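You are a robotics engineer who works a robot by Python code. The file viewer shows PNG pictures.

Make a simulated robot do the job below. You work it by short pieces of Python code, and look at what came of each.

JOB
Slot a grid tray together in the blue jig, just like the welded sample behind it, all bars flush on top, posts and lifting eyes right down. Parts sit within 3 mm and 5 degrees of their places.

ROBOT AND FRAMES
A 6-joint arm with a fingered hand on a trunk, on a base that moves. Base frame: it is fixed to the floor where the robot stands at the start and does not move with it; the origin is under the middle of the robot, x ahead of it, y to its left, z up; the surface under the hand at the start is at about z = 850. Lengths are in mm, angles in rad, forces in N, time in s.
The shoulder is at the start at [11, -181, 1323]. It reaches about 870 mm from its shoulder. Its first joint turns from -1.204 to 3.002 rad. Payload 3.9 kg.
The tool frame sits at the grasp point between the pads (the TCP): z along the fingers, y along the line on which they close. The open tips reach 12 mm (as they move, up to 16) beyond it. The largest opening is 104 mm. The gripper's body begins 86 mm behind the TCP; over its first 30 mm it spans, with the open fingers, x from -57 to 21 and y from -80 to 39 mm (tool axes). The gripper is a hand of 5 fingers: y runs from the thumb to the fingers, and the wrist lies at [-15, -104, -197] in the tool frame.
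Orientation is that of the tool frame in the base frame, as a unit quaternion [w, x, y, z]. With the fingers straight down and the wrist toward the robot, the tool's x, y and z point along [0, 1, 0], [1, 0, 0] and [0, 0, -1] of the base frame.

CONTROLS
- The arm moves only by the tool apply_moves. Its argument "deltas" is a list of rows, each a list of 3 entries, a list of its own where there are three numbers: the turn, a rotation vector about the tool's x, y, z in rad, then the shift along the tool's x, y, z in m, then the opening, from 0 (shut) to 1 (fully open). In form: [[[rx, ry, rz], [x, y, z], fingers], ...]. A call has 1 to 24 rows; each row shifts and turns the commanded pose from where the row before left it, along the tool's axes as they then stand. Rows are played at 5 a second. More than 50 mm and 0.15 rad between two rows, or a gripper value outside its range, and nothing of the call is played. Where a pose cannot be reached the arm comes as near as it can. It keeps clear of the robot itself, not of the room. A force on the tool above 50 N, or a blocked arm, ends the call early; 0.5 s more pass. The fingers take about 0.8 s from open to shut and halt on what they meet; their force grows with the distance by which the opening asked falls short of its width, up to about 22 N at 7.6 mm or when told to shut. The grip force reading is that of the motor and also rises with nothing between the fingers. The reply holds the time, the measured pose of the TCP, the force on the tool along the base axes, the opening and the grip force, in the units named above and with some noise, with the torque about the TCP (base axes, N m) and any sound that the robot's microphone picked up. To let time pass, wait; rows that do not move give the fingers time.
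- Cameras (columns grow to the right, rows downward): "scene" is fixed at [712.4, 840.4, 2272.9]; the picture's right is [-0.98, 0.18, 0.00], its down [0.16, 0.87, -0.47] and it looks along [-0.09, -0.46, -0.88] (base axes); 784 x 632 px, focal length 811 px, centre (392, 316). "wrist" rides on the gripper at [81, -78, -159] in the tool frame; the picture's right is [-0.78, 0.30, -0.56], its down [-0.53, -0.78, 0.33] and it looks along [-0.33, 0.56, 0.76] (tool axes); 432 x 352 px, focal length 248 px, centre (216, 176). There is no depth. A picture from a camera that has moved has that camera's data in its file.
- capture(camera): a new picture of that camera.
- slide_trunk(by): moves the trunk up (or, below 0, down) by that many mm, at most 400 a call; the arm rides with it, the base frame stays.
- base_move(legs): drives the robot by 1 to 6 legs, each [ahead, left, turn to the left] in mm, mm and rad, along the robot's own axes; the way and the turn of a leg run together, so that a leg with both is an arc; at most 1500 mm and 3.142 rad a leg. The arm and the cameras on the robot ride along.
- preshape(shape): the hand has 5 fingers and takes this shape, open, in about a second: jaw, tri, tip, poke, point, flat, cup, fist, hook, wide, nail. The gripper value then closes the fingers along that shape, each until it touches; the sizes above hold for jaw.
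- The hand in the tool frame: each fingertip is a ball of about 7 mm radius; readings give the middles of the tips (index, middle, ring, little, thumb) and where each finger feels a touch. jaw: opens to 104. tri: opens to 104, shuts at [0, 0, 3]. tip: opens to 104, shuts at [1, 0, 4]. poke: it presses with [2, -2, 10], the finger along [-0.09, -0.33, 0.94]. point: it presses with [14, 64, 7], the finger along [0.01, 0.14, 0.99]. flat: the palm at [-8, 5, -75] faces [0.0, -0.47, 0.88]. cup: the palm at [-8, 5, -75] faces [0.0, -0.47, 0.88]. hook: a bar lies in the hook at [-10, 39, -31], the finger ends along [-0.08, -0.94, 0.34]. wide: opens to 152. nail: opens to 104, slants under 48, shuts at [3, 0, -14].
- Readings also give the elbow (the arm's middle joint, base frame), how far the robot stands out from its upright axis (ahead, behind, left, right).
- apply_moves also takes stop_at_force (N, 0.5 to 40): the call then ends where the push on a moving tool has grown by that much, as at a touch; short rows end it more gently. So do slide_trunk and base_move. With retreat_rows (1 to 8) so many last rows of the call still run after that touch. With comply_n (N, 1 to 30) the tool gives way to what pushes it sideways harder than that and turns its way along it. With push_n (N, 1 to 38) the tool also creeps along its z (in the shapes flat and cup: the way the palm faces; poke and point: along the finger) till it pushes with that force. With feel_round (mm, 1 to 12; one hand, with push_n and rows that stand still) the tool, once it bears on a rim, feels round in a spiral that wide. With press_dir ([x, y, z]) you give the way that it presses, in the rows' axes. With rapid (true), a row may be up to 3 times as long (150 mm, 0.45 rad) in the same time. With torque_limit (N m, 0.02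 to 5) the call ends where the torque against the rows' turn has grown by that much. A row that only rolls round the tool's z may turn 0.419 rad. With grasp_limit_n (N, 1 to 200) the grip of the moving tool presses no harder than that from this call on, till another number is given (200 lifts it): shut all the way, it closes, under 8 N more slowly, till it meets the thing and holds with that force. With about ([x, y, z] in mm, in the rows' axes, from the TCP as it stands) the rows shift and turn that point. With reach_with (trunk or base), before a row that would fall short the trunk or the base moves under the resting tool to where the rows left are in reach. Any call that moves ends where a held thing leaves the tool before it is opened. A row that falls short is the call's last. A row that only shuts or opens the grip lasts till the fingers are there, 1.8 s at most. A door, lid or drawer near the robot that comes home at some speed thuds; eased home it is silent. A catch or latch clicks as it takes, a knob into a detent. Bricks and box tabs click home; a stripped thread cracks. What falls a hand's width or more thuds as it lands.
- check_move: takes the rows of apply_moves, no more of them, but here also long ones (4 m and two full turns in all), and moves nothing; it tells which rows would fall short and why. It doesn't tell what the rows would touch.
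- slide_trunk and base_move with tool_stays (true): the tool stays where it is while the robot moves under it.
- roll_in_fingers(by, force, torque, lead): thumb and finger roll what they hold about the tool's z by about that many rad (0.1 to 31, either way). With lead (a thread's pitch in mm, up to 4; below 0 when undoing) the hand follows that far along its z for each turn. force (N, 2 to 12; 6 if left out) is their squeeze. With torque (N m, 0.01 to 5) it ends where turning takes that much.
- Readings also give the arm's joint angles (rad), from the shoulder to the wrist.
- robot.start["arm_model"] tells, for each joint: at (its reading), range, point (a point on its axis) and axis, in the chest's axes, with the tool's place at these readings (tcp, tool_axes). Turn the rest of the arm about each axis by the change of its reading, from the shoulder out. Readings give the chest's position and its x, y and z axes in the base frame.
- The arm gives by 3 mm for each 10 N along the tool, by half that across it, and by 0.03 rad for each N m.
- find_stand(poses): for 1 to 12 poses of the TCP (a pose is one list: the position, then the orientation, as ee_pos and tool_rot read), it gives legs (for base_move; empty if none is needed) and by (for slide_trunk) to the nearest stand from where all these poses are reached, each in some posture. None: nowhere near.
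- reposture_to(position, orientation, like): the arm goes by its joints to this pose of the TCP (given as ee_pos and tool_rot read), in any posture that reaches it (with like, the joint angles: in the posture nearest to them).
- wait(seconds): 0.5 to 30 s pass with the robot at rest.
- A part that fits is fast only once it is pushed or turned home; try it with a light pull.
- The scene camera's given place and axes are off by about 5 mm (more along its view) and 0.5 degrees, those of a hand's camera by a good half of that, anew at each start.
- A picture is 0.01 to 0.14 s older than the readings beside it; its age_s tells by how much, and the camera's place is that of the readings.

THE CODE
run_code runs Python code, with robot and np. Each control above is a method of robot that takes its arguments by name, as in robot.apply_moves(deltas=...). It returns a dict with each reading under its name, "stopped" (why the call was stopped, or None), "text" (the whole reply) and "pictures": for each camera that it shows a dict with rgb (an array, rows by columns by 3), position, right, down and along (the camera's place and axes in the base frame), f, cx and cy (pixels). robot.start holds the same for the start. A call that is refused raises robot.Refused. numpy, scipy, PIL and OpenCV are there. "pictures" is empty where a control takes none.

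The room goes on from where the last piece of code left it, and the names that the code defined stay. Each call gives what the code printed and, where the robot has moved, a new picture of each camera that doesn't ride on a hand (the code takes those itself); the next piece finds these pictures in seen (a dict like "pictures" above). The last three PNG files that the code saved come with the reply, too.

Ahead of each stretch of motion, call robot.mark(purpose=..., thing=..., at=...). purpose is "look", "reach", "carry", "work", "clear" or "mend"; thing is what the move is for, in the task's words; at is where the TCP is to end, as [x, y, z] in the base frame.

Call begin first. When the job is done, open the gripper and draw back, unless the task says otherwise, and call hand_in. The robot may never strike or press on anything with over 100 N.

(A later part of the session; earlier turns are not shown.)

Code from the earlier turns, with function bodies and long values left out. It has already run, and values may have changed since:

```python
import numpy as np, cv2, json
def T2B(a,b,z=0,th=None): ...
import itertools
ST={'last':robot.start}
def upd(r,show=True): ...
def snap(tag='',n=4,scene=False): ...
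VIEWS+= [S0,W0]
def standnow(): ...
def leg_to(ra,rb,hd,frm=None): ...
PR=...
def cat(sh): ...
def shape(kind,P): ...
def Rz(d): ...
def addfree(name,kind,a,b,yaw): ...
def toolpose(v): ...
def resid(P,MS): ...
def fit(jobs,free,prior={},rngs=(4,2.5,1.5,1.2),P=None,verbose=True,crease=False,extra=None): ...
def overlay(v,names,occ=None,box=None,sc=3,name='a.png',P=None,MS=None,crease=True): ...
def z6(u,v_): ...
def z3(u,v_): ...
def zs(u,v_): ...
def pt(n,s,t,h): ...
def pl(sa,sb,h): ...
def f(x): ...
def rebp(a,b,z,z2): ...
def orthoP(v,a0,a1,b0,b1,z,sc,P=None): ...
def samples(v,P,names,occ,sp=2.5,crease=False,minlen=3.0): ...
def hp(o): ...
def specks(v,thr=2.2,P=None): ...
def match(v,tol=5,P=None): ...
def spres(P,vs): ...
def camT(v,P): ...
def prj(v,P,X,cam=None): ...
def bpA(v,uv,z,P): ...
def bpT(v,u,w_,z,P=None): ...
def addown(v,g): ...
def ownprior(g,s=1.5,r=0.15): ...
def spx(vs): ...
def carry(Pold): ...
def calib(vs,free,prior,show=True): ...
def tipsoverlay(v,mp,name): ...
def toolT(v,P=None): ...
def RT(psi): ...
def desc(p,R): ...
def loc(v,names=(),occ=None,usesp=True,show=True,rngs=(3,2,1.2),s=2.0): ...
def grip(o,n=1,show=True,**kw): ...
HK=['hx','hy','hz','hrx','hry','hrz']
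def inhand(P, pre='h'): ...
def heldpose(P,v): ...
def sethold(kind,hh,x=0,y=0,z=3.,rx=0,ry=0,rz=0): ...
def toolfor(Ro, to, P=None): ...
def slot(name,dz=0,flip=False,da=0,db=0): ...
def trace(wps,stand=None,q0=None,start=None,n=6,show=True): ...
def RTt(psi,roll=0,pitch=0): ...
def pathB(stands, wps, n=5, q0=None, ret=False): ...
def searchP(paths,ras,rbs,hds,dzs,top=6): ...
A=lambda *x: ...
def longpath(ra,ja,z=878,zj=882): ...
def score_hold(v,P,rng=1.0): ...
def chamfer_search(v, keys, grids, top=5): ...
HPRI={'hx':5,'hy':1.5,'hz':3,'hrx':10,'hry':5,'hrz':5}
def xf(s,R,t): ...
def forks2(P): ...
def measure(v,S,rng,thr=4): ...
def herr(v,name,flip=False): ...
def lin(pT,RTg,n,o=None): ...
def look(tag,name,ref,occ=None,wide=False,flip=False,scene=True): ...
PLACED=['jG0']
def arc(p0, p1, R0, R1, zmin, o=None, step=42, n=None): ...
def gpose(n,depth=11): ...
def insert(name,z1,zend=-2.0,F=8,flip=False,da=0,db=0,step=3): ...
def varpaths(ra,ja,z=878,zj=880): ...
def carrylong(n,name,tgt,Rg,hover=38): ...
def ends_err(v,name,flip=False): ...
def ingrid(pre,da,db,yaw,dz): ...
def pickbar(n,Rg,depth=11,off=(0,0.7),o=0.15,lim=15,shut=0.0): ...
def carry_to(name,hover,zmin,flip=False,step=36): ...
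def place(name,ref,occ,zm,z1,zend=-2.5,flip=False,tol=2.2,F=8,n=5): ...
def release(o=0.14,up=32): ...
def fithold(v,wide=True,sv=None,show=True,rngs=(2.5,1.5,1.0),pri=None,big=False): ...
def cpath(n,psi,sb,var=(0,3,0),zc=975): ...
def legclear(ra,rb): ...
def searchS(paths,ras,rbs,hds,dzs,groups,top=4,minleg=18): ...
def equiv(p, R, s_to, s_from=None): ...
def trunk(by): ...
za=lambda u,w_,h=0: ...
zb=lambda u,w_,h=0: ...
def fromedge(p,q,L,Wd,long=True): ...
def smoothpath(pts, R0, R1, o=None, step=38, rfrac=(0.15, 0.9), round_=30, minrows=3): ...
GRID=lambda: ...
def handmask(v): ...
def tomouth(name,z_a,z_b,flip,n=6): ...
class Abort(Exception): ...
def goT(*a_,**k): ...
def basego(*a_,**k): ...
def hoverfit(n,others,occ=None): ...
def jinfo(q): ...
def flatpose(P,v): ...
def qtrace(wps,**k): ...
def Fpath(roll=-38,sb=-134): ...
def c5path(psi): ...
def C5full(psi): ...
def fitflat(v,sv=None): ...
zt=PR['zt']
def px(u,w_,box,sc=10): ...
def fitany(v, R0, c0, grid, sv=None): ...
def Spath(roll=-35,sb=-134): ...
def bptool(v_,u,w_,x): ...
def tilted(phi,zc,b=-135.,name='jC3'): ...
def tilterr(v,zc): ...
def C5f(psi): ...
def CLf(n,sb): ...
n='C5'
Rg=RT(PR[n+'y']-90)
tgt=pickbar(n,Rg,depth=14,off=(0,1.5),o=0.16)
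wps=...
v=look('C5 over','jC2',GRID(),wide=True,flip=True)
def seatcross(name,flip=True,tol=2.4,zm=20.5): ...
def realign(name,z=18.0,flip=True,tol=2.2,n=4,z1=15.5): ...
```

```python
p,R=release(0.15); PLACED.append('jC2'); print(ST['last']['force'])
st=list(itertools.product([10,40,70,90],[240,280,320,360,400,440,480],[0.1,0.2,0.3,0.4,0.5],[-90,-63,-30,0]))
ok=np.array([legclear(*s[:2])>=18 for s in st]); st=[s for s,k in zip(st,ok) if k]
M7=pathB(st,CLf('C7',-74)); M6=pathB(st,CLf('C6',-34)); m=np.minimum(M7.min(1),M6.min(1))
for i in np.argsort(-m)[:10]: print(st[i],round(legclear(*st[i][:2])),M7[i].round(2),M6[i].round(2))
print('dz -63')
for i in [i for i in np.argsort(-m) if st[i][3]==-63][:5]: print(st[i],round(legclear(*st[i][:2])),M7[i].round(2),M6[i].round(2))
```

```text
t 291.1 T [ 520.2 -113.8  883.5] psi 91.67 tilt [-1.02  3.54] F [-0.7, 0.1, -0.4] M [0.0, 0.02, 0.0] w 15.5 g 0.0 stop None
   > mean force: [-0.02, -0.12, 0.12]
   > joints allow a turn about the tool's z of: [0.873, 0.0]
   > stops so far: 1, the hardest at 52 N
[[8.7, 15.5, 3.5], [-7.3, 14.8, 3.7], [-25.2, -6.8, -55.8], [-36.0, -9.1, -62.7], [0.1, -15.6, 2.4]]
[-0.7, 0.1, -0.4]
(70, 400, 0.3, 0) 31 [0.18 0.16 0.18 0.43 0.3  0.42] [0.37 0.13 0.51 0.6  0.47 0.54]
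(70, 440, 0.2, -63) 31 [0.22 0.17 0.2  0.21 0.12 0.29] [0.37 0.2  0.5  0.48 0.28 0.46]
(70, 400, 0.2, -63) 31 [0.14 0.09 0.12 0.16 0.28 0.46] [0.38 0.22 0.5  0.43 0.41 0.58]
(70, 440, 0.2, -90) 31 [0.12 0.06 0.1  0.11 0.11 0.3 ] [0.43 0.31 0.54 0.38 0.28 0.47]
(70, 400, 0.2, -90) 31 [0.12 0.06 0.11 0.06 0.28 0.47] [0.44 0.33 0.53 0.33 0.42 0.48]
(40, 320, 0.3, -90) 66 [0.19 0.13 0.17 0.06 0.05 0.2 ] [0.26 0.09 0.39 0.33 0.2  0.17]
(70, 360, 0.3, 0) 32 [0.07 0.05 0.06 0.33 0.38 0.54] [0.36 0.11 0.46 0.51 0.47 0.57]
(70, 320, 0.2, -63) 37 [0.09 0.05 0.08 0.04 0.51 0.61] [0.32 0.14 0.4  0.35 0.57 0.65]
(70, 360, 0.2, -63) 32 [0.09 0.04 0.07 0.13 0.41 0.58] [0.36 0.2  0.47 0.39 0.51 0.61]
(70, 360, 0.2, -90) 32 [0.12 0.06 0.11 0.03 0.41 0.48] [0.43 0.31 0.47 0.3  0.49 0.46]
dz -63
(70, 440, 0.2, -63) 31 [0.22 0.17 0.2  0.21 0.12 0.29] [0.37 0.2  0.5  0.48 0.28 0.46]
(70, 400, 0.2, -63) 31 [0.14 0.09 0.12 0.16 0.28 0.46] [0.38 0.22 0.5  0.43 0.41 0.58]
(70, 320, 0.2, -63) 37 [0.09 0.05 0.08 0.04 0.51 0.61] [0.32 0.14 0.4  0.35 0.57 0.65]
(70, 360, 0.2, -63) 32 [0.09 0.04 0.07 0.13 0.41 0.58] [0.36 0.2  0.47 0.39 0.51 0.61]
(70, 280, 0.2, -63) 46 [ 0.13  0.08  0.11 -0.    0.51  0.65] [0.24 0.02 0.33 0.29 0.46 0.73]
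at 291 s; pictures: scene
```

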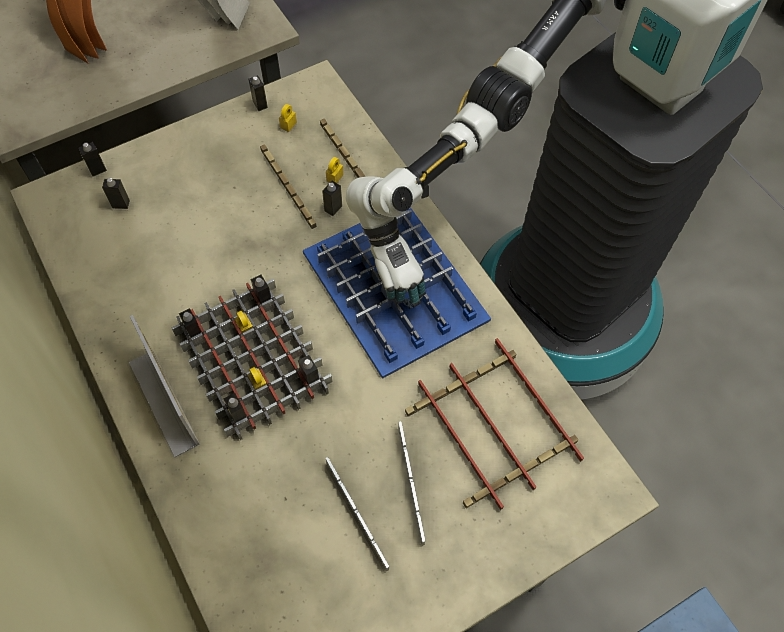

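```python
n='C7'; s0=standnow(); SN=(66,428,0.21)
t7,y7=gpose(n,14); R7=RT(y7-90)
pe,Re=A(520,-190,945),RT(55)
wps=[(p+A(0,0,7),R,0.15,7)]+smoothpath([p+A(0,0,7),A(p[0],p[1],930),pe],R,Re,o=0.16,rfrac=(0.27,0.97),step=25)
w,Q=qtrace(wps)
pa,Ra=equiv(pe,Re,s0,s_from=SN+(s0[3],)); print('after drive',desc(pa,Ra))
wp2=smoothpath([pa,t7+A(0,15,68),t7+A(0,0,45)],Ra,R7,o=0.17,rfrac=(0,0.85),step=30)
def qtrace2(wps,stand,q,stt):
    W=9; Q2=[]
    for w_ in wps:
        w2,q=trace([w_],stand=stand,q0=q,start=stt,n=1,show=False); stt=w_[:2]; W=min(W,w2); Q2.append(q)
    Q2=np.array(Q2); print('  margin',round(W,2),'q1max',Q2[:,1].max().round(2),'maxstep',np.abs(np.diff(Q2,axis=0)).max().round(2),'rows',len(wps),Q2[-1].round(2)); return W,Q2
W,Q2=qtrace2(wp2+[(t7,R7)],SN+(s0[3],),Q[-1],(pa,Ra))
trace([(t7,R7)],stand=SN+(s0[3],),q0=Q2[-2],start=wp2[-1][:2],n=2)
```

```text
margin 0.2 q1max -0.08 maxstep 0.16 rows 12 end q [ 0.78 -0.08  0.    1.33  0.35 -1.57 -0.62]
after drive p=[701.86 439.86 945.  ] psi=54.99 tilt(x,y up)=[0. 0.]
  margin 0.15 q1max 0.15 maxstep 0.12 rows 19 [ 0.49  0.14  0.    1.38 -0.19 -1.31  0.52]
[703. 216. 893.] [ 0.51  0.14  0.    1.42 -0.18 -1.37  0.5 ] err 0.0 mg 0.54 col 53 elbow [306. 245. 991.]
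[703. 216. 870.] [ 0.49  0.14  0.    1.38 -0.19 -1.31  0.52] err 0.0 mg 0.54 col 49 elbow [300. 245. 987.]
at 291 s; pictures: none, as the robot has not moved
```

```python
robot.mark(purpose='clear',thing='cross bar',at=T2B(*pe).tolist())
r=goT(wps)
robot.mark(purpose='reach',thing='cross bar',at=T2B(*t7).tolist())
r=basego(*SN)
v=snap('after drive'); loc(v,[],None,s=8); p,R=ST['est']
wp2=smoothpath([p,t7+A(0,15,68),t7+A(0,0,45)],R,R7,o=0.17,rfrac=(0,0.85),step=30)
w,Q=qtrace(wp2)
if w>0.05:
    r=goT(wp2)
    v=snap('C7 hover'); loc(v,[],None,s=5)
    overlay(v,['C7','C6'],['C7','C6'],None,3,'w.png')
```

```text
t 294.0 T [ 519.4 -193.3  945.8] psi 54.9 tilt [-0.34  0.05] F [0.4, 0.0, -0.3] M [-0.03, 0.0, 0.02] w 16.5 g 0.1 stop None
   > joints allow a turn about the tool's z of: [0.698, -0.873]
   > stops so far: 1, the hardest at 52 N
t 298.1 T [705.3 441.2 947.9] psi 54.67 tilt [-0.18 -0.44] F [-0.1, -1.2, -0.2] M [0.0, -0.01, 0.0] w 16.5 g 0.0 stop None
   > stops so far: 1, the hardest at 52 N
stand [ 7.1250e+01  4.3929e+02  2.1000e-01 -6.2100e+01] p=[707.15 449.35 945.  ] psi=54.83 tilt(x,y up)=[-0. -0.]
loc v147 specks 25 own [1.85 0.44 0.07 0.01 0.04 0.02] p=[707.1  441.63 946.77] psi=54.71 tilt(x,y up)=[-0.22 -0.19]
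margin 0.16 q1max 0.17 maxstep 0.1 rows 18 end q [ 0.53  0.17  0.    1.52 -0.15 -1.46  0.48]
t 302.4 T [700.5 215.3 915.8] psi -19.78 tilt [0.   0.16] F [-0.3, 0.3, -1.1] M [-0.04, -0.04, 0.02] w 16.9 g 0.0 stop None
   > joints allow a turn about the tool's z of: [1.745, -2.094]
   > stops so far: 1, the hardest at 52 N
loc v148 specks 87 own [ 0.64 -0.8  -0.56 -0.12 -0.08  0.02] p=[699.62 213.18 915.47] psi=-19.69 tilt(x,y up)=[-0.    0.21]
at 302 s; pictures: scene, w.png
```

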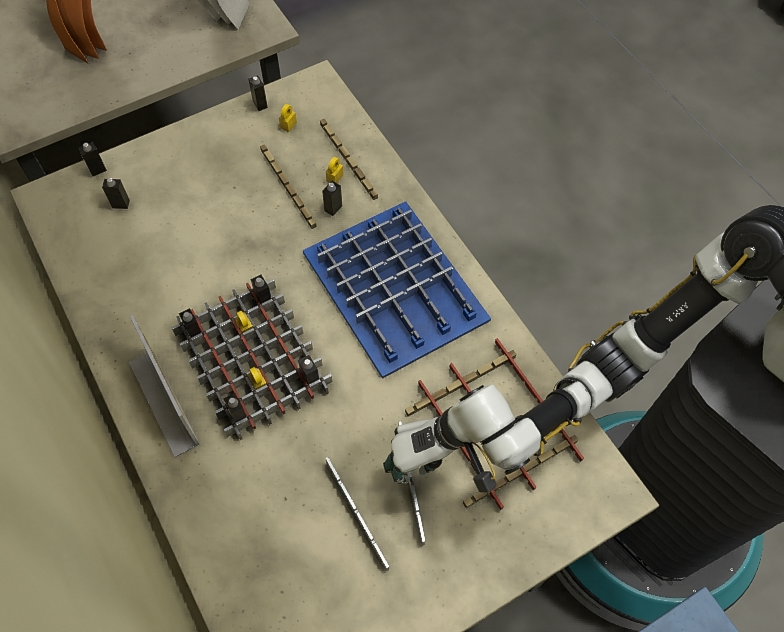

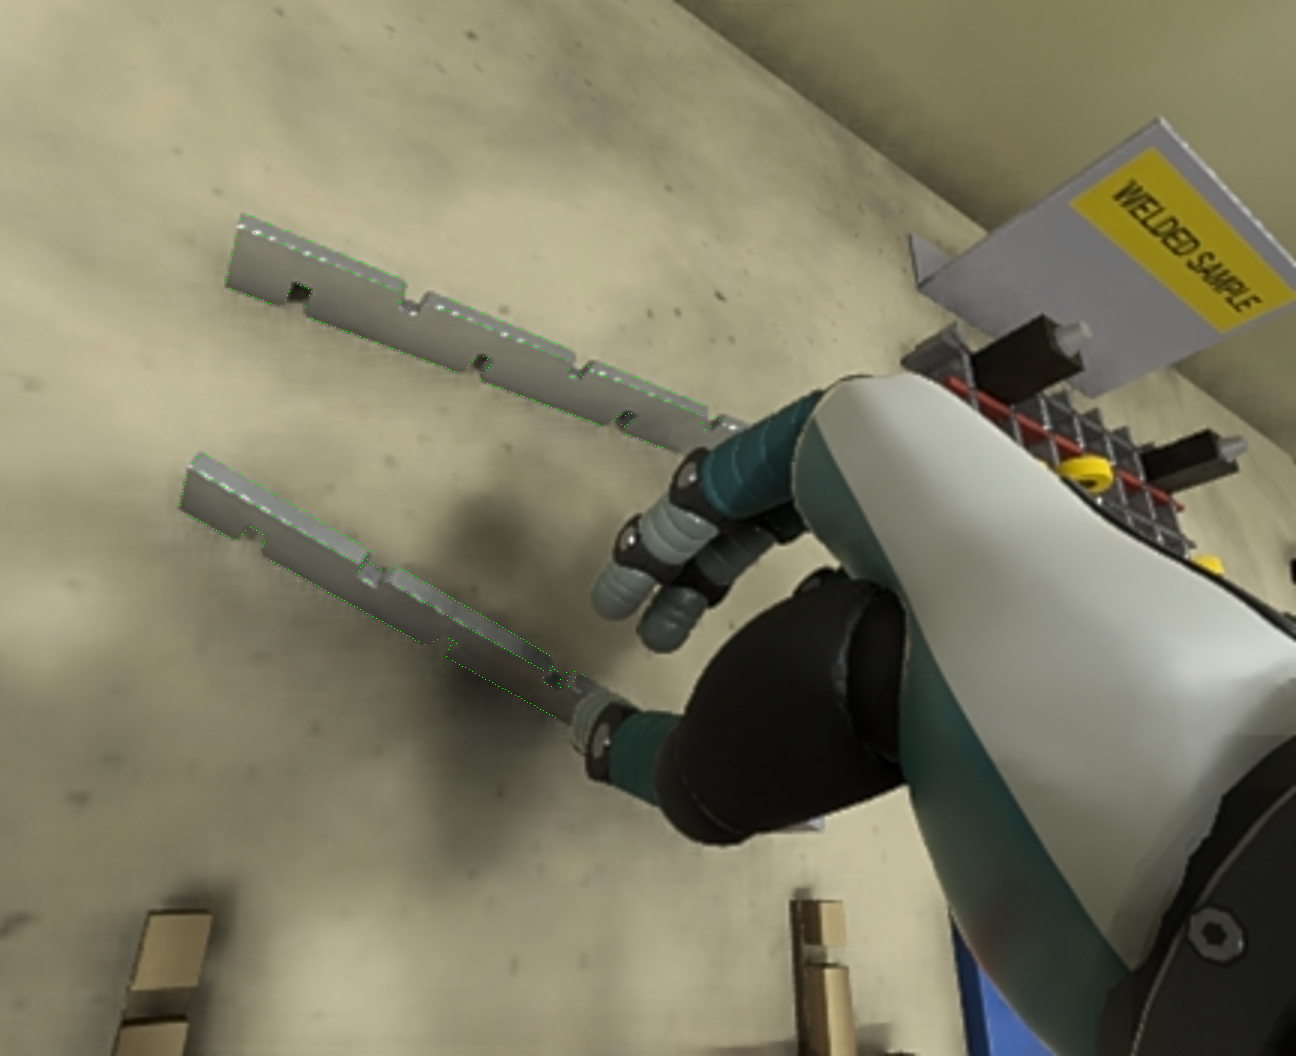

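```python
fit([(v,['C7','C6'],['C7','C6'])],['C7a','C7b','C7y','C6a','C6b','C6y'],{k:2 for k in ['C7a','C7b','C7y','C6a','C6b','C6y']},rngs=(2.5,1.5,1),crease=True)
def fetchleft(n,name):
    Rg=RT(PR[n+'y']-90)
    tgt=pickbar(n,Rg,depth=14,off=(0,1.5),o=0.17)
    if tgt is None: raise Abort('touch on the way down')
    robot.mark(purpose='carry',thing='cross bar',at=T2B(*toolfor(*slot(name,0,flip=True))[0]).tolist())
    r=goT([(tgt+A(0,0,12),Rg,None,6),(tgt+A(0,0,50),Rg,None,14)])
    v=snap(n+' lifted'); loc(v,[],None); fithold(v,wide=True)
    p,R=ST['est']; pS,RS=toolfor(*slot(name,37,flip=True)); print(desc(pS,RS))
    d=pS-p; wps=smoothpath([p,p+A(d[0]*0.12,d[1]*0.08,18),A(pS[0]-d[0]*0.1,pS[1]-d[1]*0.15,936),pS],R,RS,rfrac=(0.03,0.92))
    w,Q=qtrace(wps+[toolfor(*slot(name,0,flip=True))])
    if w<0.03: raise Abort('margin')
    r=goT(wps)
    v=look(n+' over',name,GRID(),wide=True,flip=True); overlay(v,GRID()+['h'],GRID()+['h'],None,3,'w.png'); return v
v=fetchleft('C7','jC1')
```

```text
n 371 mad 0.09 C7a=702.33±0.21 C7b=215.67±0.24 C7y=70.20±0.16 C6a=813.47±0.12 C6b=215.49±0.19 C6y=89.73±0.11
t 304.7 T [706.1 216.5 870.7] psi -19.78 tilt [0. 0.] F [0.5, 0.8, -0.1] M [0.03, -0.01, -0.01] w 16.9 g 0.1 stop None
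   > joints allow a turn about the tool's z of: [1.571, -1.92]
   > stops so far: 1, the hardest at 52 N
t 306.2 T [706.2 216.4 870.5] psi -19.78 tilt [0. 0.] F [0.8, 0.3, -0.8] M [0.02, -0.02, 0.02] w 2.8 g 15.0 stop None
   > mean force: [0.2, 0.08, 0.1]
   > touch: [[7.7, 2.2, 2.6], [-8.3, 1.2, 3.2], -, -, [-0.6, -3.3, 2.1]]
   > joints allow a turn about the tool's z of: [1.571, -1.92]
   > stops so far: 1, the hardest at 52 N
[[8.4, 6.1, 3.6], [-8.0, 6.0, 4.2], [-23.7, -7.4, -60.8], [-35.1, -7.2, -66.5], [-0.2, -8.0, 2.0]]
t 307.7 T [705.4 216.1 920.1] psi -19.78 tilt [0.08 0.08] F [0.2, -0.2, -2.9] M [0.04, 0.02, 0.05] w 2.8 g 15.2 stop None
   > touch: [[7.7, 2.2, 1.9], [-7.8, 0.8, 3.0], -, -, [-0.2, -3.8, 2.6]]
   > joints allow a turn about the tool's z of: [1.745, -1.92]
   > stops so far: 1, the hardest at 52 N
loc v149 specks 89 own [-0.08 -0.28 -0.61 -0.11 -0.01 -0.01] p=[705.15 214.66 919.5 ] psi=-19.72 tilt(x,y up)=[-0.02  0.11]
held 152.8 {'hx': -0.23, 'hy': -3.1, 'hz': 2.9, 'hrx': 3.45, 'hry': 0.82, 'hrz': 1.42}
p=[519.14 -71.03 919.06] psi=91.70 tilt(x,y up)=[-0.86  3.43]
margin 0.13 q1max 1.32 maxstep 0.21 rows 27 end q [ 0.5   1.03  0.    0.82  1.53 -1.86 -1.92]
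t 312.9 T [522.2 -64.6 921.8] psi 91.54 tilt [-0.58  3.74] F [0.1, 0.4, -2.0] M [0.01, 0.02, -0.05] w 0.1 g 14.3 stop None
   > touch: [[10.5, 0.8, 3.6], [-6.3, -0.7, 2.7], -, -, [1.6, -5.4, 3.3]]
   > joints allow a turn about the tool's z of: [0.524, -0.175]
   > stops so far: 1, the hardest at 52 N
t 314.3 T [519.3 -70.3 919.6] psi 91.4 tilt [-0.42  3.53] F [0.5, 0.3, -1.9] M [0.0, -0.02, 0.0] w 1.4 g 15.5 stop None
   > touch: [[10.0, 3.4, 4.3], [-8.2, -1.7, 1.3], -, -, [1.9, -3.7, 3.3]]
   > joints allow a turn about the tool's z of: [0.524, -0.175]
   > stops so far: 1, the hardest at 52 N
loc v150 specks 15 own [-0.56  1.96  0.32  0.2  -0.19 -0.16] p=[519.2  -66.67 919.58] psi=91.36 tilt(x,y up)=[-0.67  3.85]
held 132.3 {'hx': 2.06, 'hy': -3.13, 'hz': 4.98, 'hrx': 0.11, 'hry': 4.4, 'hrz': 10.29}
  with scene {'hx': 1.89, 'hy': -3.06, 'hz': 5.24, 'hrx': 0.4, 'hry': 3.72, 'hrz': 10.71}
bottom centre off [-3.25  5.51 35.47] rot(a,b,z) deg [ 3.73  4.13 -9.04] ends [array([-1.68, 22.48, 43.86]), array([ -4.82, -11.45,  27.08])]
at 314 s; pictures: scene, w.png
```

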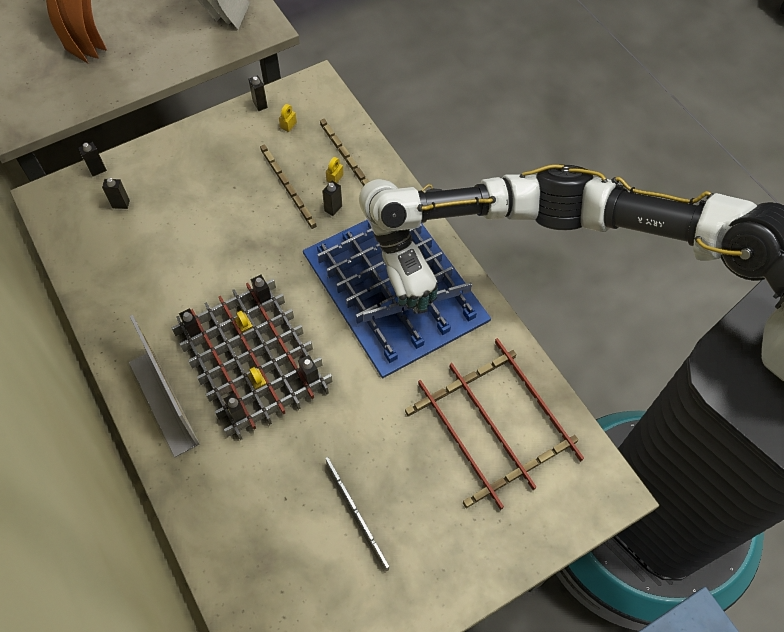

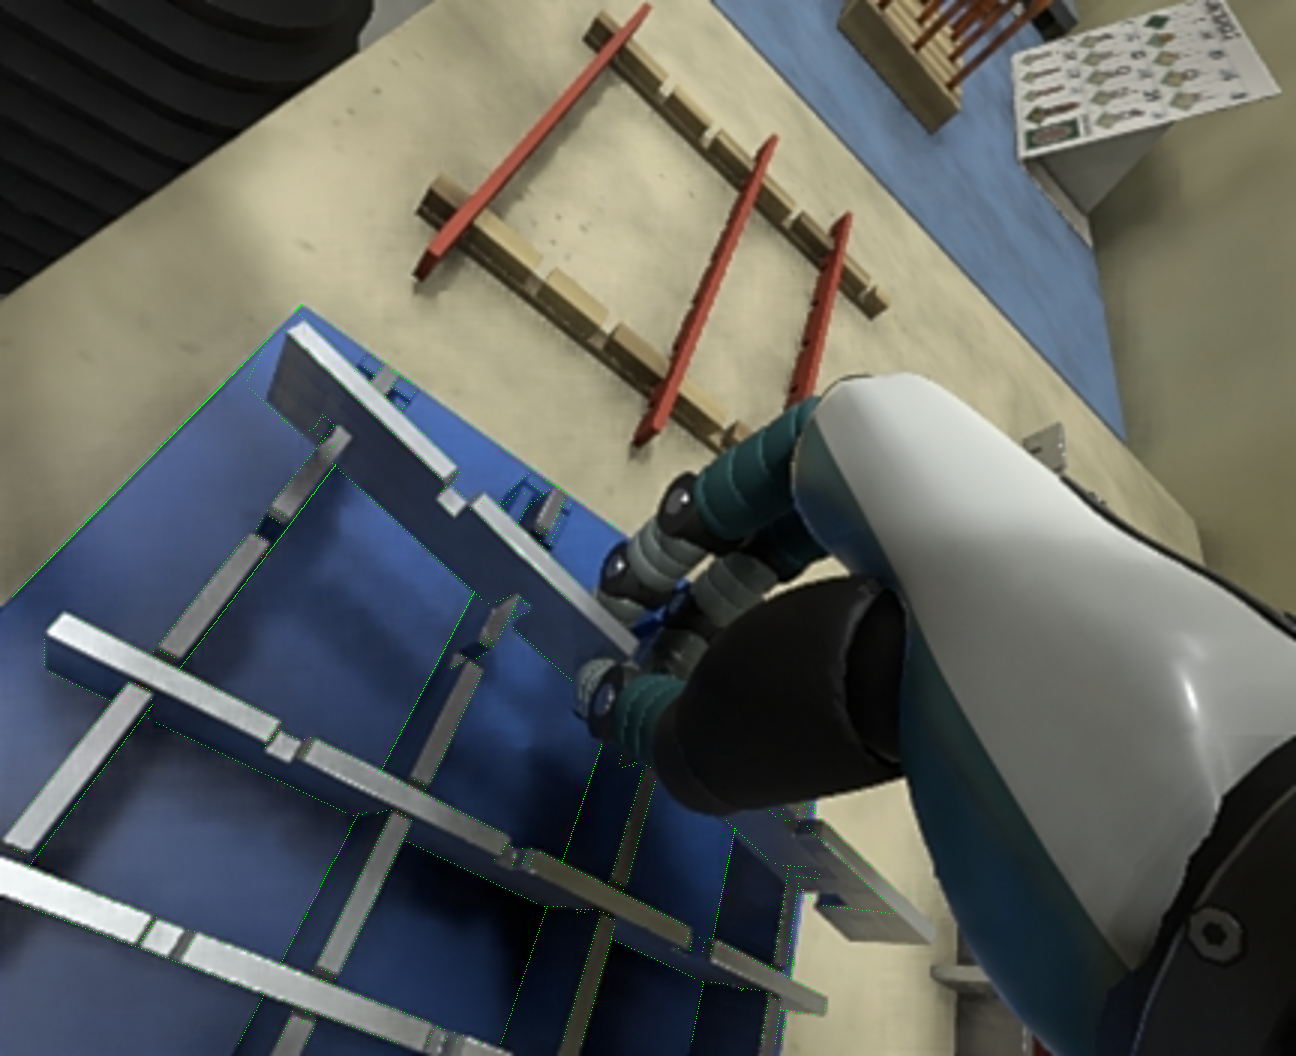

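```python
sv=VIEWS[-1]
def fitwide(v,sv=None,dys=(-6,-3,0,3,6),dzs=(-3,0,3),dxs=(-8,0,8),dhz=(0,)):
    best=None; base=dict(PR)
    for dy,dz,dx,dh in itertools.product(dys,dzs,dxs,dhz):
        P=dict(base); P['hry']+=dy; P['hrz']+=dz; P['hrx']+=dx; P['hz']+=dh
        try: fit([(v,['h'])],HK,HPRI,rngs=(4,2.5,1.5,1),P=P,crease=True,verbose=False)
        except Exception as e: continue
        sc=score_hold(v,P)
        if best is None or sc>best[0]: best=(sc,P)
    for k in HK: PR[k]=float(best[1][k])
    print('held',round(best[0],1),{k:round(float(PR[k]),2) for k in HK})
fitwide(v); herr(v,'jC1',True)
overlay(v,GRID()+['h'],GRID()+['h'],None,3,'w.png')
```

```text
held 197.1 {'hx': 1.46, 'hy': -4.16, 'hz': 4.03, 'hrx': 2.18, 'hry': -1.89, 'hrz': 14.25}
bottom centre off [-1.03  3.76 36.3 ] rot(a,b,z) deg [  1.76  -2.05 -13.23] ends [array([ 1.84, 28.91, 32.79]), array([ -3.9 , -21.39,  39.82])]
at 314 s; pictures: w.png
```

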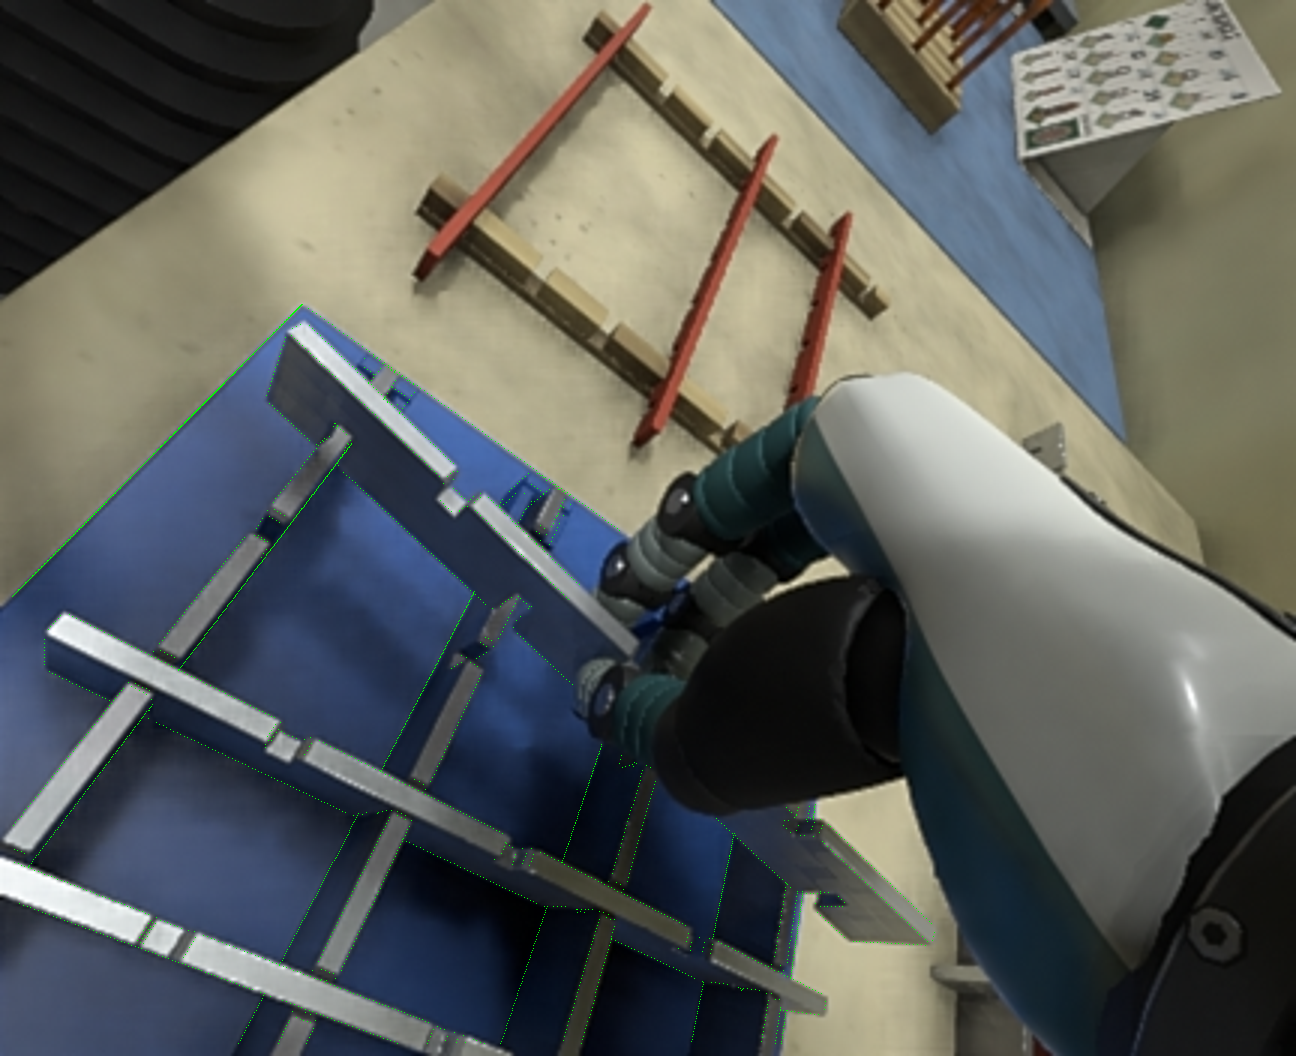

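```python
name='jC1'; p1,R1=toolfor(*slot(name,35,True)); print(desc(p1,R1))
w,q=trace([(p1,R1),toolfor(*slot(name,0,True))],n=2)
```

```text
p=[520.03 -69.68 918.14] psi=104.47 tilt(x,y up)=[1.6  2.39]
[520. -68. 919.] [ 0.56  1.04  0.    0.88  1.49 -2.   -1.9 ] err 0.0 mg 0.01 col 236 elbow [ 292.    0. 1131.]
[520. -70. 918.] [ 0.7   0.97  0.    0.77  1.29 -2.1  -2.05] err 0.0 mg -0.09 col 231 elbow [ 318.   19. 1131.]
[520. -70. 901.] [ 0.73  0.93  0.    0.69  1.21 -2.07 -2.12] err 0.0 mg -0.07 col 227 elbow [ 327.   27. 1130.]
[520. -70. 883.] [ 0.81  0.89  0.    0.54  1.09 -2.04 -2.22] err 0.0 mg -0.03 col 226 elbow [ 341.   38. 1135.]
at 314 s; pictures: none, as the robot has not moved
```

```python
pth=[ST['est'],(p1,R1),toolfor(*slot(name,0,True)),(toolfor(*slot(name,0,True))[0],RTt(108,3,-2))]
s0=standnow(); st=[(s0[0],s0[1],s0[2],z) for z in (-62,-30,0,30)]+list(itertools.product([70],[400,370,340,310],[0.21,0.3],[-62,-30,0]))
Ma=pathB(st,pth,q0=ST['last']['joint angles']); M6=pathB(st,CLf('C6',-34))
for i in range(len(st)): print(np.round(st[i],2),Ma[i].round(2),M6[i].round(2))
print(ST['last']['trunk travel left (down, up)'])
```

```text
[ 7.1250e+01  4.3929e+02  2.1000e-01 -6.2000e+01] [ 0.09 -0.1  -0.56 -0.64] [0.4  0.24 0.52 0.47 0.3  0.48]
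[ 7.1250e+01  4.3929e+02  2.1000e-01 -3.0000e+01] [ 0.11 -0.55 -0.8  -0.87] [0.3  0.03 0.44 0.6  0.3  0.46]
[7.1250e+01 4.3929e+02 2.1000e-01 0.0000e+00] [-0.16 -0.77 -0.95 -1.02] [  0.15  -0.58  -0.99 -12.72 -12.64  -8.59]
[7.1250e+01 4.3929e+02 2.1000e-01 3.0000e+01] [-0.59 -0.93 -1.12 -1.18] [ -0.25  -0.74  -0.58 -11.27 -11.09  -5.51]
[ 7.0e+01  4.0e+02  2.1e-01 -6.2e+01] [ 0.24 -0.04 -0.01 -0.06] [0.4  0.24 0.52 0.43 0.44 0.55]
[ 7.0e+01  4.0e+02  2.1e-01 -3.0e+01] [ 0.24 -0.01  0.03 -0.05] [0.3  0.05 0.44 0.54 0.42 0.58]
[7.0e+01 4.0e+02 2.1e-01 0.0e+00] [ 0.24  0.02 -0.53 -0.57] [  0.16  -0.56  -1.62 -13.45 -10.43 -11.63]
[ 7.0e+01  4.0e+02  3.0e-01 -6.2e+01] [0.25 0.12 0.11 0.04] [0.56 0.43 0.54 0.42 0.02 0.11]
[ 7.e+01  4.e+02  3.e-01 -3.e+01] [0.37 0.11 0.12 0.05] [0.48 0.31 0.52 0.54 0.31 0.39]
[7.e+01 4.e+02 3.e-01 0.e+00] [ 0.39  0.11  0.07 -0.18] [0.38 0.13 0.51 0.6  0.47 0.54]
[ 7.0e+01  3.7e+02  2.1e-01 -6.2e+01] [ 0.34  0.02  0.05 -0.02] [0.39 0.23 0.5  0.4  0.52 0.56]
[ 7.0e+01  3.7e+02  2.1e-01 -3.0e+01] [0.33 0.04 0.07 0.01] [0.29 0.04 0.43 0.47 0.5  0.66]
[7.0e+01 3.7e+02 2.1e-01 0.0e+00] [0.32 0.06 0.1  0.05] [  0.15  -0.56  -2.45 -14.9  -11.79  -6.12]
[ 7.0e+01  3.7e+02  3.0e-01 -6.2e+01] [0.16 0.22 0.21 0.12] [ 0.55  0.42  0.51  0.38 -0.51 -0.05]
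[ 7.0e+01  3.7e+02  3.0e-01 -3.0e+01] [0.37 0.21 0.2  0.12] [0.47 0.3  0.49 0.5  0.26 0.36]
[7.0e+01 3.7e+02 3.0e-01 0.0e+00] [0.48 0.2  0.19 0.13] [0.37 0.12 0.47 0.54 0.47 0.57]
[ 7.0e+01  3.4e+02  2.1e-01 -6.2e+01] [0.42 0.08 0.1  0.03] [0.36 0.2  0.44 0.38 0.57 0.58]
[ 7.0e+01  3.4e+02  2.1e-01 -3.0e+01] [0.4  0.1  0.11 0.05] [ 0.26 -0.01  0.4   0.4   0.56  0.71]
[7.0e+01 3.4e+02 2.1e-01 0.0e+00] [0.39 0.11 0.13 0.07] [  0.11  -0.58  -2.69 -13.33 -11.39  -8.62]
[ 7.0e+01  3.4e+02  3.0e-01 -6.2e+01] [0.02 0.31 0.29 0.2 ] [ 0.53  0.4   0.49  0.34 -0.53 -0.19]
[ 7.0e+01  3.4e+02  3.0e-01 -3.0e+01] [0.33 0.29 0.27 0.19] [0.44 0.27 0.46 0.47 0.22 0.33]
[7.0e+01 3.4e+02 3.0e-01 0.0e+00] [0.51 0.27 0.26 0.18] [0.34 0.08 0.45 0.46 0.47 0.59]
[ 7.0e+01  3.1e+02  2.1e-01 -6.2e+01] [0.48 0.13 0.14 0.07] [0.32 0.14 0.39 0.34 0.57 0.62]
[ 7.0e+01  3.1e+02  2.1e-01 -3.0e+01] [0.46 0.14 0.15 0.08] [ 0.21 -0.13  0.36  0.33  0.59  0.75]
[7.0e+01 3.1e+02 2.1e-01 0.0e+00] [0.44 0.15 0.16 0.1 ] [ 0.05 -0.63  0.25  0.31  0.57  0.71]
[ 7.0e+01  3.1e+02  3.0e-01 -6.2e+01] [-0.1   0.38  0.35  0.26] [ 0.49  0.36  0.47  0.32 -0.53 -0.18]
[ 7.0e+01  3.1e+02  3.0e-01 -3.0e+01] [0.31 0.35 0.32 0.24] [0.4  0.22 0.45 0.41 0.22 0.34]
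[7.0e+01 3.1e+02 3.0e-01 0.0e+00] [0.52 0.33 0.31 0.23] [0.3  0.01 0.43 0.38 0.5  0.62]
[-364.0, 93.0]
at 314 s; pictures: none, as the robot has not moved
```

```python
SN=(70,338,0.25); S_=[SN+(-62,)]
print(pathB(S_,pth,q0=ST['last']['joint angles']).round(2),pathB(S_,CLf('C6',-34)).round(2))
p,R=ST['est']; robot.mark(purpose='carry',thing='cross bar',at=T2B(*toolfor(*slot(name,0,flip=True))[0]).tolist())
r=goT([(p+A(0,0,3),R,None,5),(p+A(0,0,8),R,None,6)])
r=upd(robot.base_move(legs=[leg_to(*SN)],tool_stays=True)); print(standnow())
v=snap('C7 over2'); loc(v,GRID(),GRID()+['h'],s=5,rngs=(5,3,2,1.2)); fitwide(v,dys=(-3,0,3),dzs=(-8,-4,0,4),dxs=(0,)); herr(v,name,True)
overlay(v,GRID()+['h'],GRID()+['h'],None,3,'w.png')
```

```text
[[0.41 0.17 0.18 0.1 ]] [[0.44 0.29 0.49 0.36 0.32 0.34]]
t 315.2 T [518.5 -67.  927.9] psi 91.4 tilt [-0.42  3.53] F [0.1, -0.1, -2.9] M [0.0, 0.01, 0.02] w 0.9 g 14.4 stop None
   > touch: [[10.7, 2.0, 3.4], [-8.9, 0.2, 3.7], -, -, [2.7, -3.3, 3.4]]
   > joints allow a turn about the tool's z of: [0.524, -0.175]
   > stops so far: 1, the hardest at 52 N
t 317.9 T [521.1 -65.8 929. ] psi 91.66 tilt [-0.82  3.11] F [1.2, -0.5, -2.1] M [0.01, 0.02, 0.02] w 0.9 g 15.1 stop None
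   > touch: [[8.8, 0.5, 2.9], [-8.1, 0.7, 3.4], -, -, [-0.5, -4.4, 3.5]]
   > stops so far: 1, the hardest at 52 N
(np.float64(72.64374613436817), np.float64(336.0828858296201), np.float64(0.2571701373571171), -60.09999999999991)
loc v152 specks 18 own [ 0.13  1.61 -0.62  0.19 -0.13  0.11] p=[520.41 -64.05 928.47] psi=91.53 tilt(x,y up)=[-0.92  3.57]
held 167.0 {'hx': 0.52, 'hy': -4.54, 'hz': 2.85, 'hrx': 3.3, 'hry': 2.51, 'hrz': 2.6}
bottom centre off [ 0.1   5.6  46.36] rot(a,b,z) deg [ 0.27  1.68 -1.29] ends [array([ 0.17,  8.06, 49.58]), array([4.000e-02, 3.140e+00, 4.314e+01])]
at 318 s; pictures: scene, w.png
```

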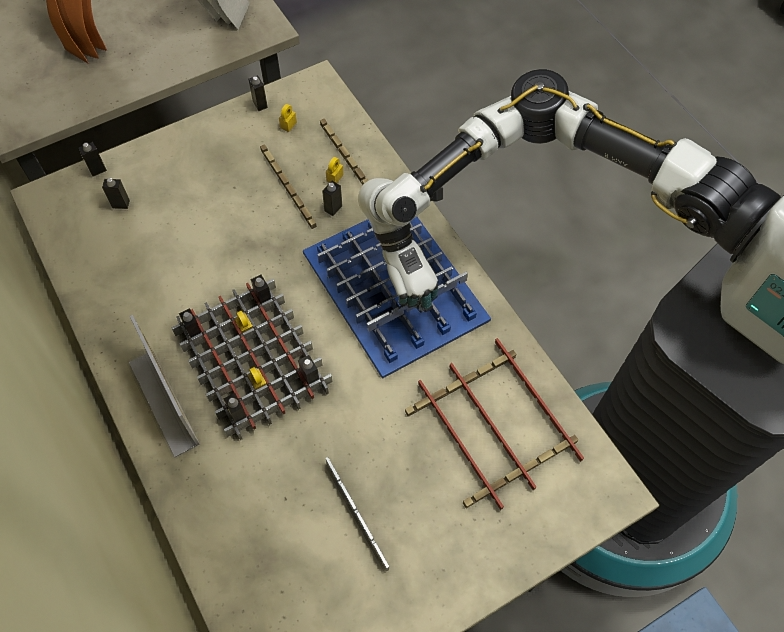

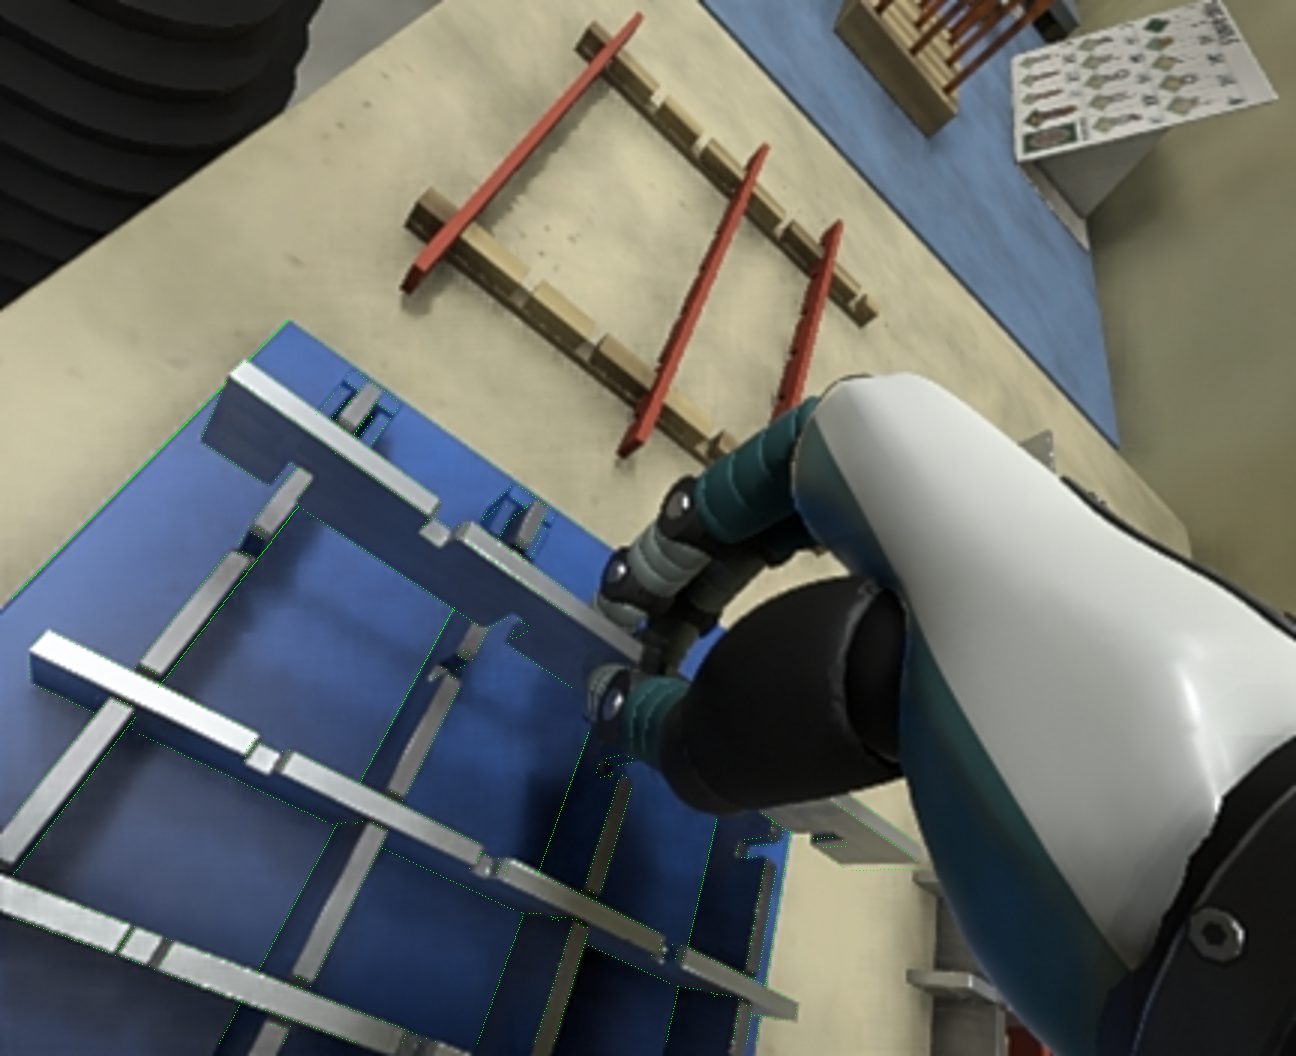

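```python
v=look('C7 over3',name,GRID(),wide=True,flip=True)
v2=snap('x',n=1); 
if ends_err(v,name,True)<12: r=seatcross(name)
```

```text
loc v153 specks 16 own [ 0.2   1.61 -0.62  0.19 -0.11  0.11] p=[520.43 -64.06 928.44] psi=91.53 tilt(x,y up)=[-0.9   3.57]
held 181.4 {'hx': 0.59, 'hy': -3.78, 'hz': 4.31, 'hrx': 3.38, 'hry': 3.36, 'hrz': 2.12}
  with scene {'hx': 0.64, 'hy': -3.47, 'hz': 4.98, 'hrx': 3.61, 'hry': 3.22, 'hrz': 2.2}
bottom centre off [-0.17  6.42 44.94] rot(a,b,z) deg [ 0.17  2.53 -0.78] ends [array([-0.06,  7.91, 49.78]), array([-0.28,  4.93, 40.09])]
t 320.5 T [519.8 -74.9 904.6] psi 92.42 tilt [-3.26  2.98] F [-0.4, 0.3, -1.8] M [0.01, 0.03, -0.02] w 0.9 g 15.3 stop None
   > touch: [[8.5, 0.8, 3.2], [-8.4, 1.0, 3.3], -, -, [0.1, -4.1, 3.7]]
   > joints allow a turn about the tool's z of: [0.175, -0.524]
   > stops so far: 1, the hardest at 52 N
loc v156 specks 12 own [ 0.47  1.73  0.66  0.18 -0.14  0.01] p=[520.02 -70.99 904.43] psi=92.46 tilt(x,y up)=[-3.47  3.32]
held 176.2 {'hx': 0.62, 'hy': -3.79, 'hz': 4.34, 'hrx': 3.35, 'hry': 3.49, 'hrz': 2.1}
  with scene {'hx': 0.78, 'hy': -3.37, 'hz': 5.23, 'hrx': 3.66, 'hry': 3.26, 'hrz': 2.23}
bottom centre off [ 0.3  -0.59 20.87] rot(a,b,z) deg [0.03 0.08 0.02] ends [array([ 0.3 , -0.62, 21.02]), array([ 0.3 , -0.56, 20.71])]
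ends err 0.68
t 322.7 T [519.5 -72.9 883.3] psi 92.42 tilt [-3.26  2.98] F [1.4, 0.2, 3.5] M [0.01, 0.01, 0.0] w 1.3 g 14.5 stop None
   > touch: [[9.5, 0.6, 3.2], [-7.8, 0.8, 2.7], -, -, [0.0, -4.4, 3.2]]
   > joints allow a turn about the tool's z of: [0.175, -0.524]
   > stops so far: 1, the hardest at 52 N
loc v158 specks 9 own [ 0.81  1.69 -0.59  0.32 -0.14 -0.09] p=[520.   -70.92 883.22] psi=92.47 tilt(x,y up)=[-3.61  3.33]
held 153.8 {'hx': 0.65, 'hy': -3.37, 'hz': 3.89, 'hrx': 4.24, 'hry': 3.68, 'hrz': 2.0}
  with scene {'hx': 0.77, 'hy': -3.11, 'hz': 4.45, 'hrx': 4.46, 'hry': 3.49, 'hrz': 2.11}
bottom centre off [ 0.2  -0.35  0.13] rot(a,b,z) deg [-0.84  0.1   0.09] ends [array([ 0.2 , -0.53,  0.33]), array([ 0.2 , -0.18, -0.06])]
at 323 s; pictures: scene, w.png
```

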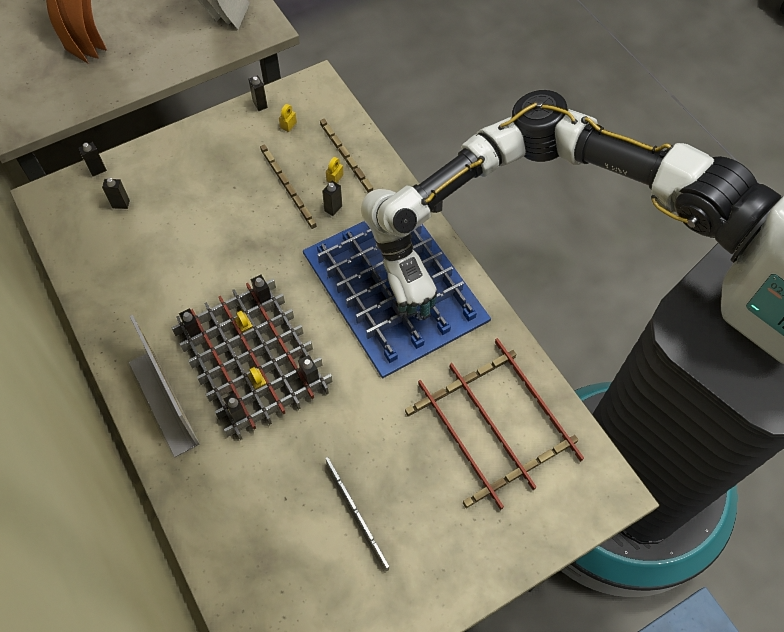

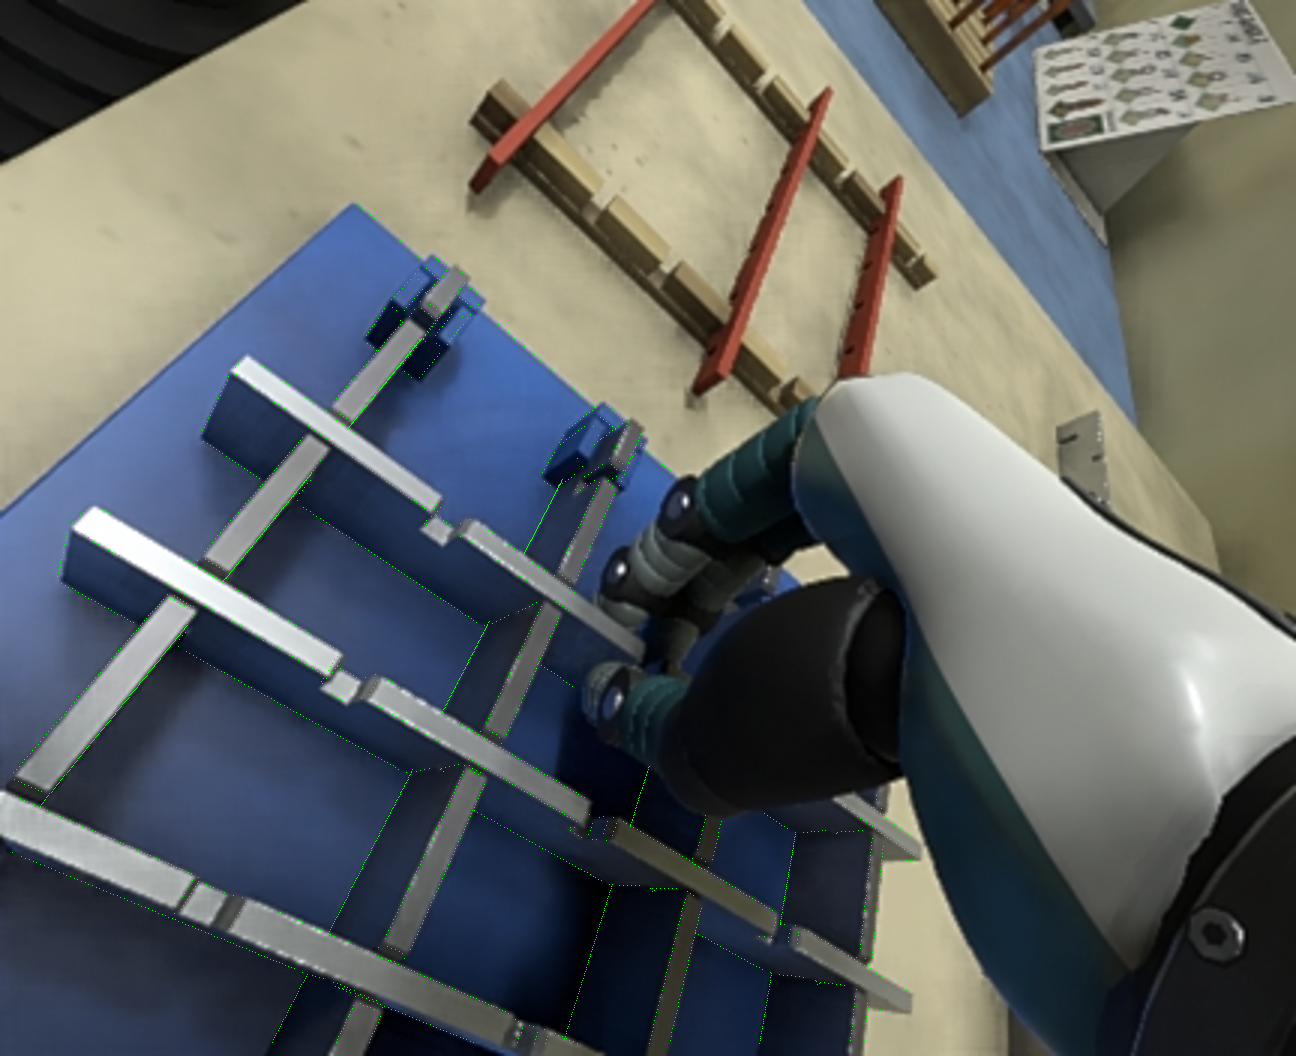

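```python
p,R=release(0.15); PLACED.append('jC1'); print(ST['last']['force'])
if np.abs(ST['last']['force']).max()>2.5: raise Abort('force after release')
n='C6'; t6,y6=gpose(n,14); R6=RT(y6-90)
r=goT([(p+A(0,0,7),R,0.15,7),(p+A(0,0,20),R,0.15,15)]+[]) if False else None
wps=[(p+A(0,0,7),R,0.15,7)]+smoothpath([p+A(0,0,7),A(p[0],p[1],935),t6+A(-20,-15,65),t6+A(0,0,45)],R,R6,o=0.17,rfrac=(0.1,0.95),step=45)
w,Q=qtrace(wps+[(t6,R6)])
if w>0.05:
    r=goT(wps[:5])
    robot.mark(purpose='reach',thing='cross bar',at=T2B(*t6).tolist())
    r=goT(wps[5:])
    v=snap('C6 hover'); loc(v,[],None,s=5)
    fit([(v,[n],[n])],[n+'a',n+'b',n+'y'],{n+'a':2,n+'b':2,n+'y':2},rngs=(2.5,1.5,1),crease=True)
    overlay(v,['C6'],['C6'],None,3,'w.png')
```

```text
t 324.9 T [519.5 -73.1 883.4] psi 92.42 tilt [-3.26  2.98] F [-0.2, 0.4, 0.0] M [0.01, 0.03, -0.01] w 17.3 g 0.1 stop None
   > mean force: [-0.4, 0.68, 0.22]
   > joints allow a turn about the tool's z of: [0.175, -0.524]
   > stops so far: 1, the hardest at 52 N
[[8.9, 14.6, 4.3], [-9.0, 14.2, 3.8], [-24.4, -7.2, -57.1], [-35.1, -8.3, -62.4], [-0.2, -15.7, 2.0]]
[-0.2, 0.4, 0.0]
margin 0.42 q1max 1.47 maxstep 0.18 rows 25 end q [ 0.89  0.07  0.    0.77 -0.1  -1.    0.24]
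t 326.5 T [523.7 -69.6 924. ] psi 92.31 tilt [-3.26  2.98] F [0.7, 0.7, 0.4] M [0.03, 0.01, 0.04] w 18.9 g 0.1 stop None
   > joints allow a turn about the tool's z of: [0.0, -0.524]
   > stops so far: 1, the hardest at 52 N
t 331.2 T [812.7 211.9 912.6] psi -0.16 tilt [-0.1  -0.35] F [0.1, -0.1, 0.1] M [0.0, 0.0, -0.01] w 18.7 g 0.0 stop None
   > joints allow a turn about the tool's z of: [0.873, -0.873]
   > stops so far: 1, the hardest at 52 N
loc v160 specks 90 own [ 0.07 -0.66  0.4  -0.06 -0.04 -0.03] p=[812.61 210.99 911.63] psi=-0.18 tilt(x,y up)=[-0.16 -0.25]
n 165 mad 0.065 C6a=813.26±0.20 C6b=215.46±0.25 C6y=89.74±0.15
at 331 s; pictures: scene, w.png
```

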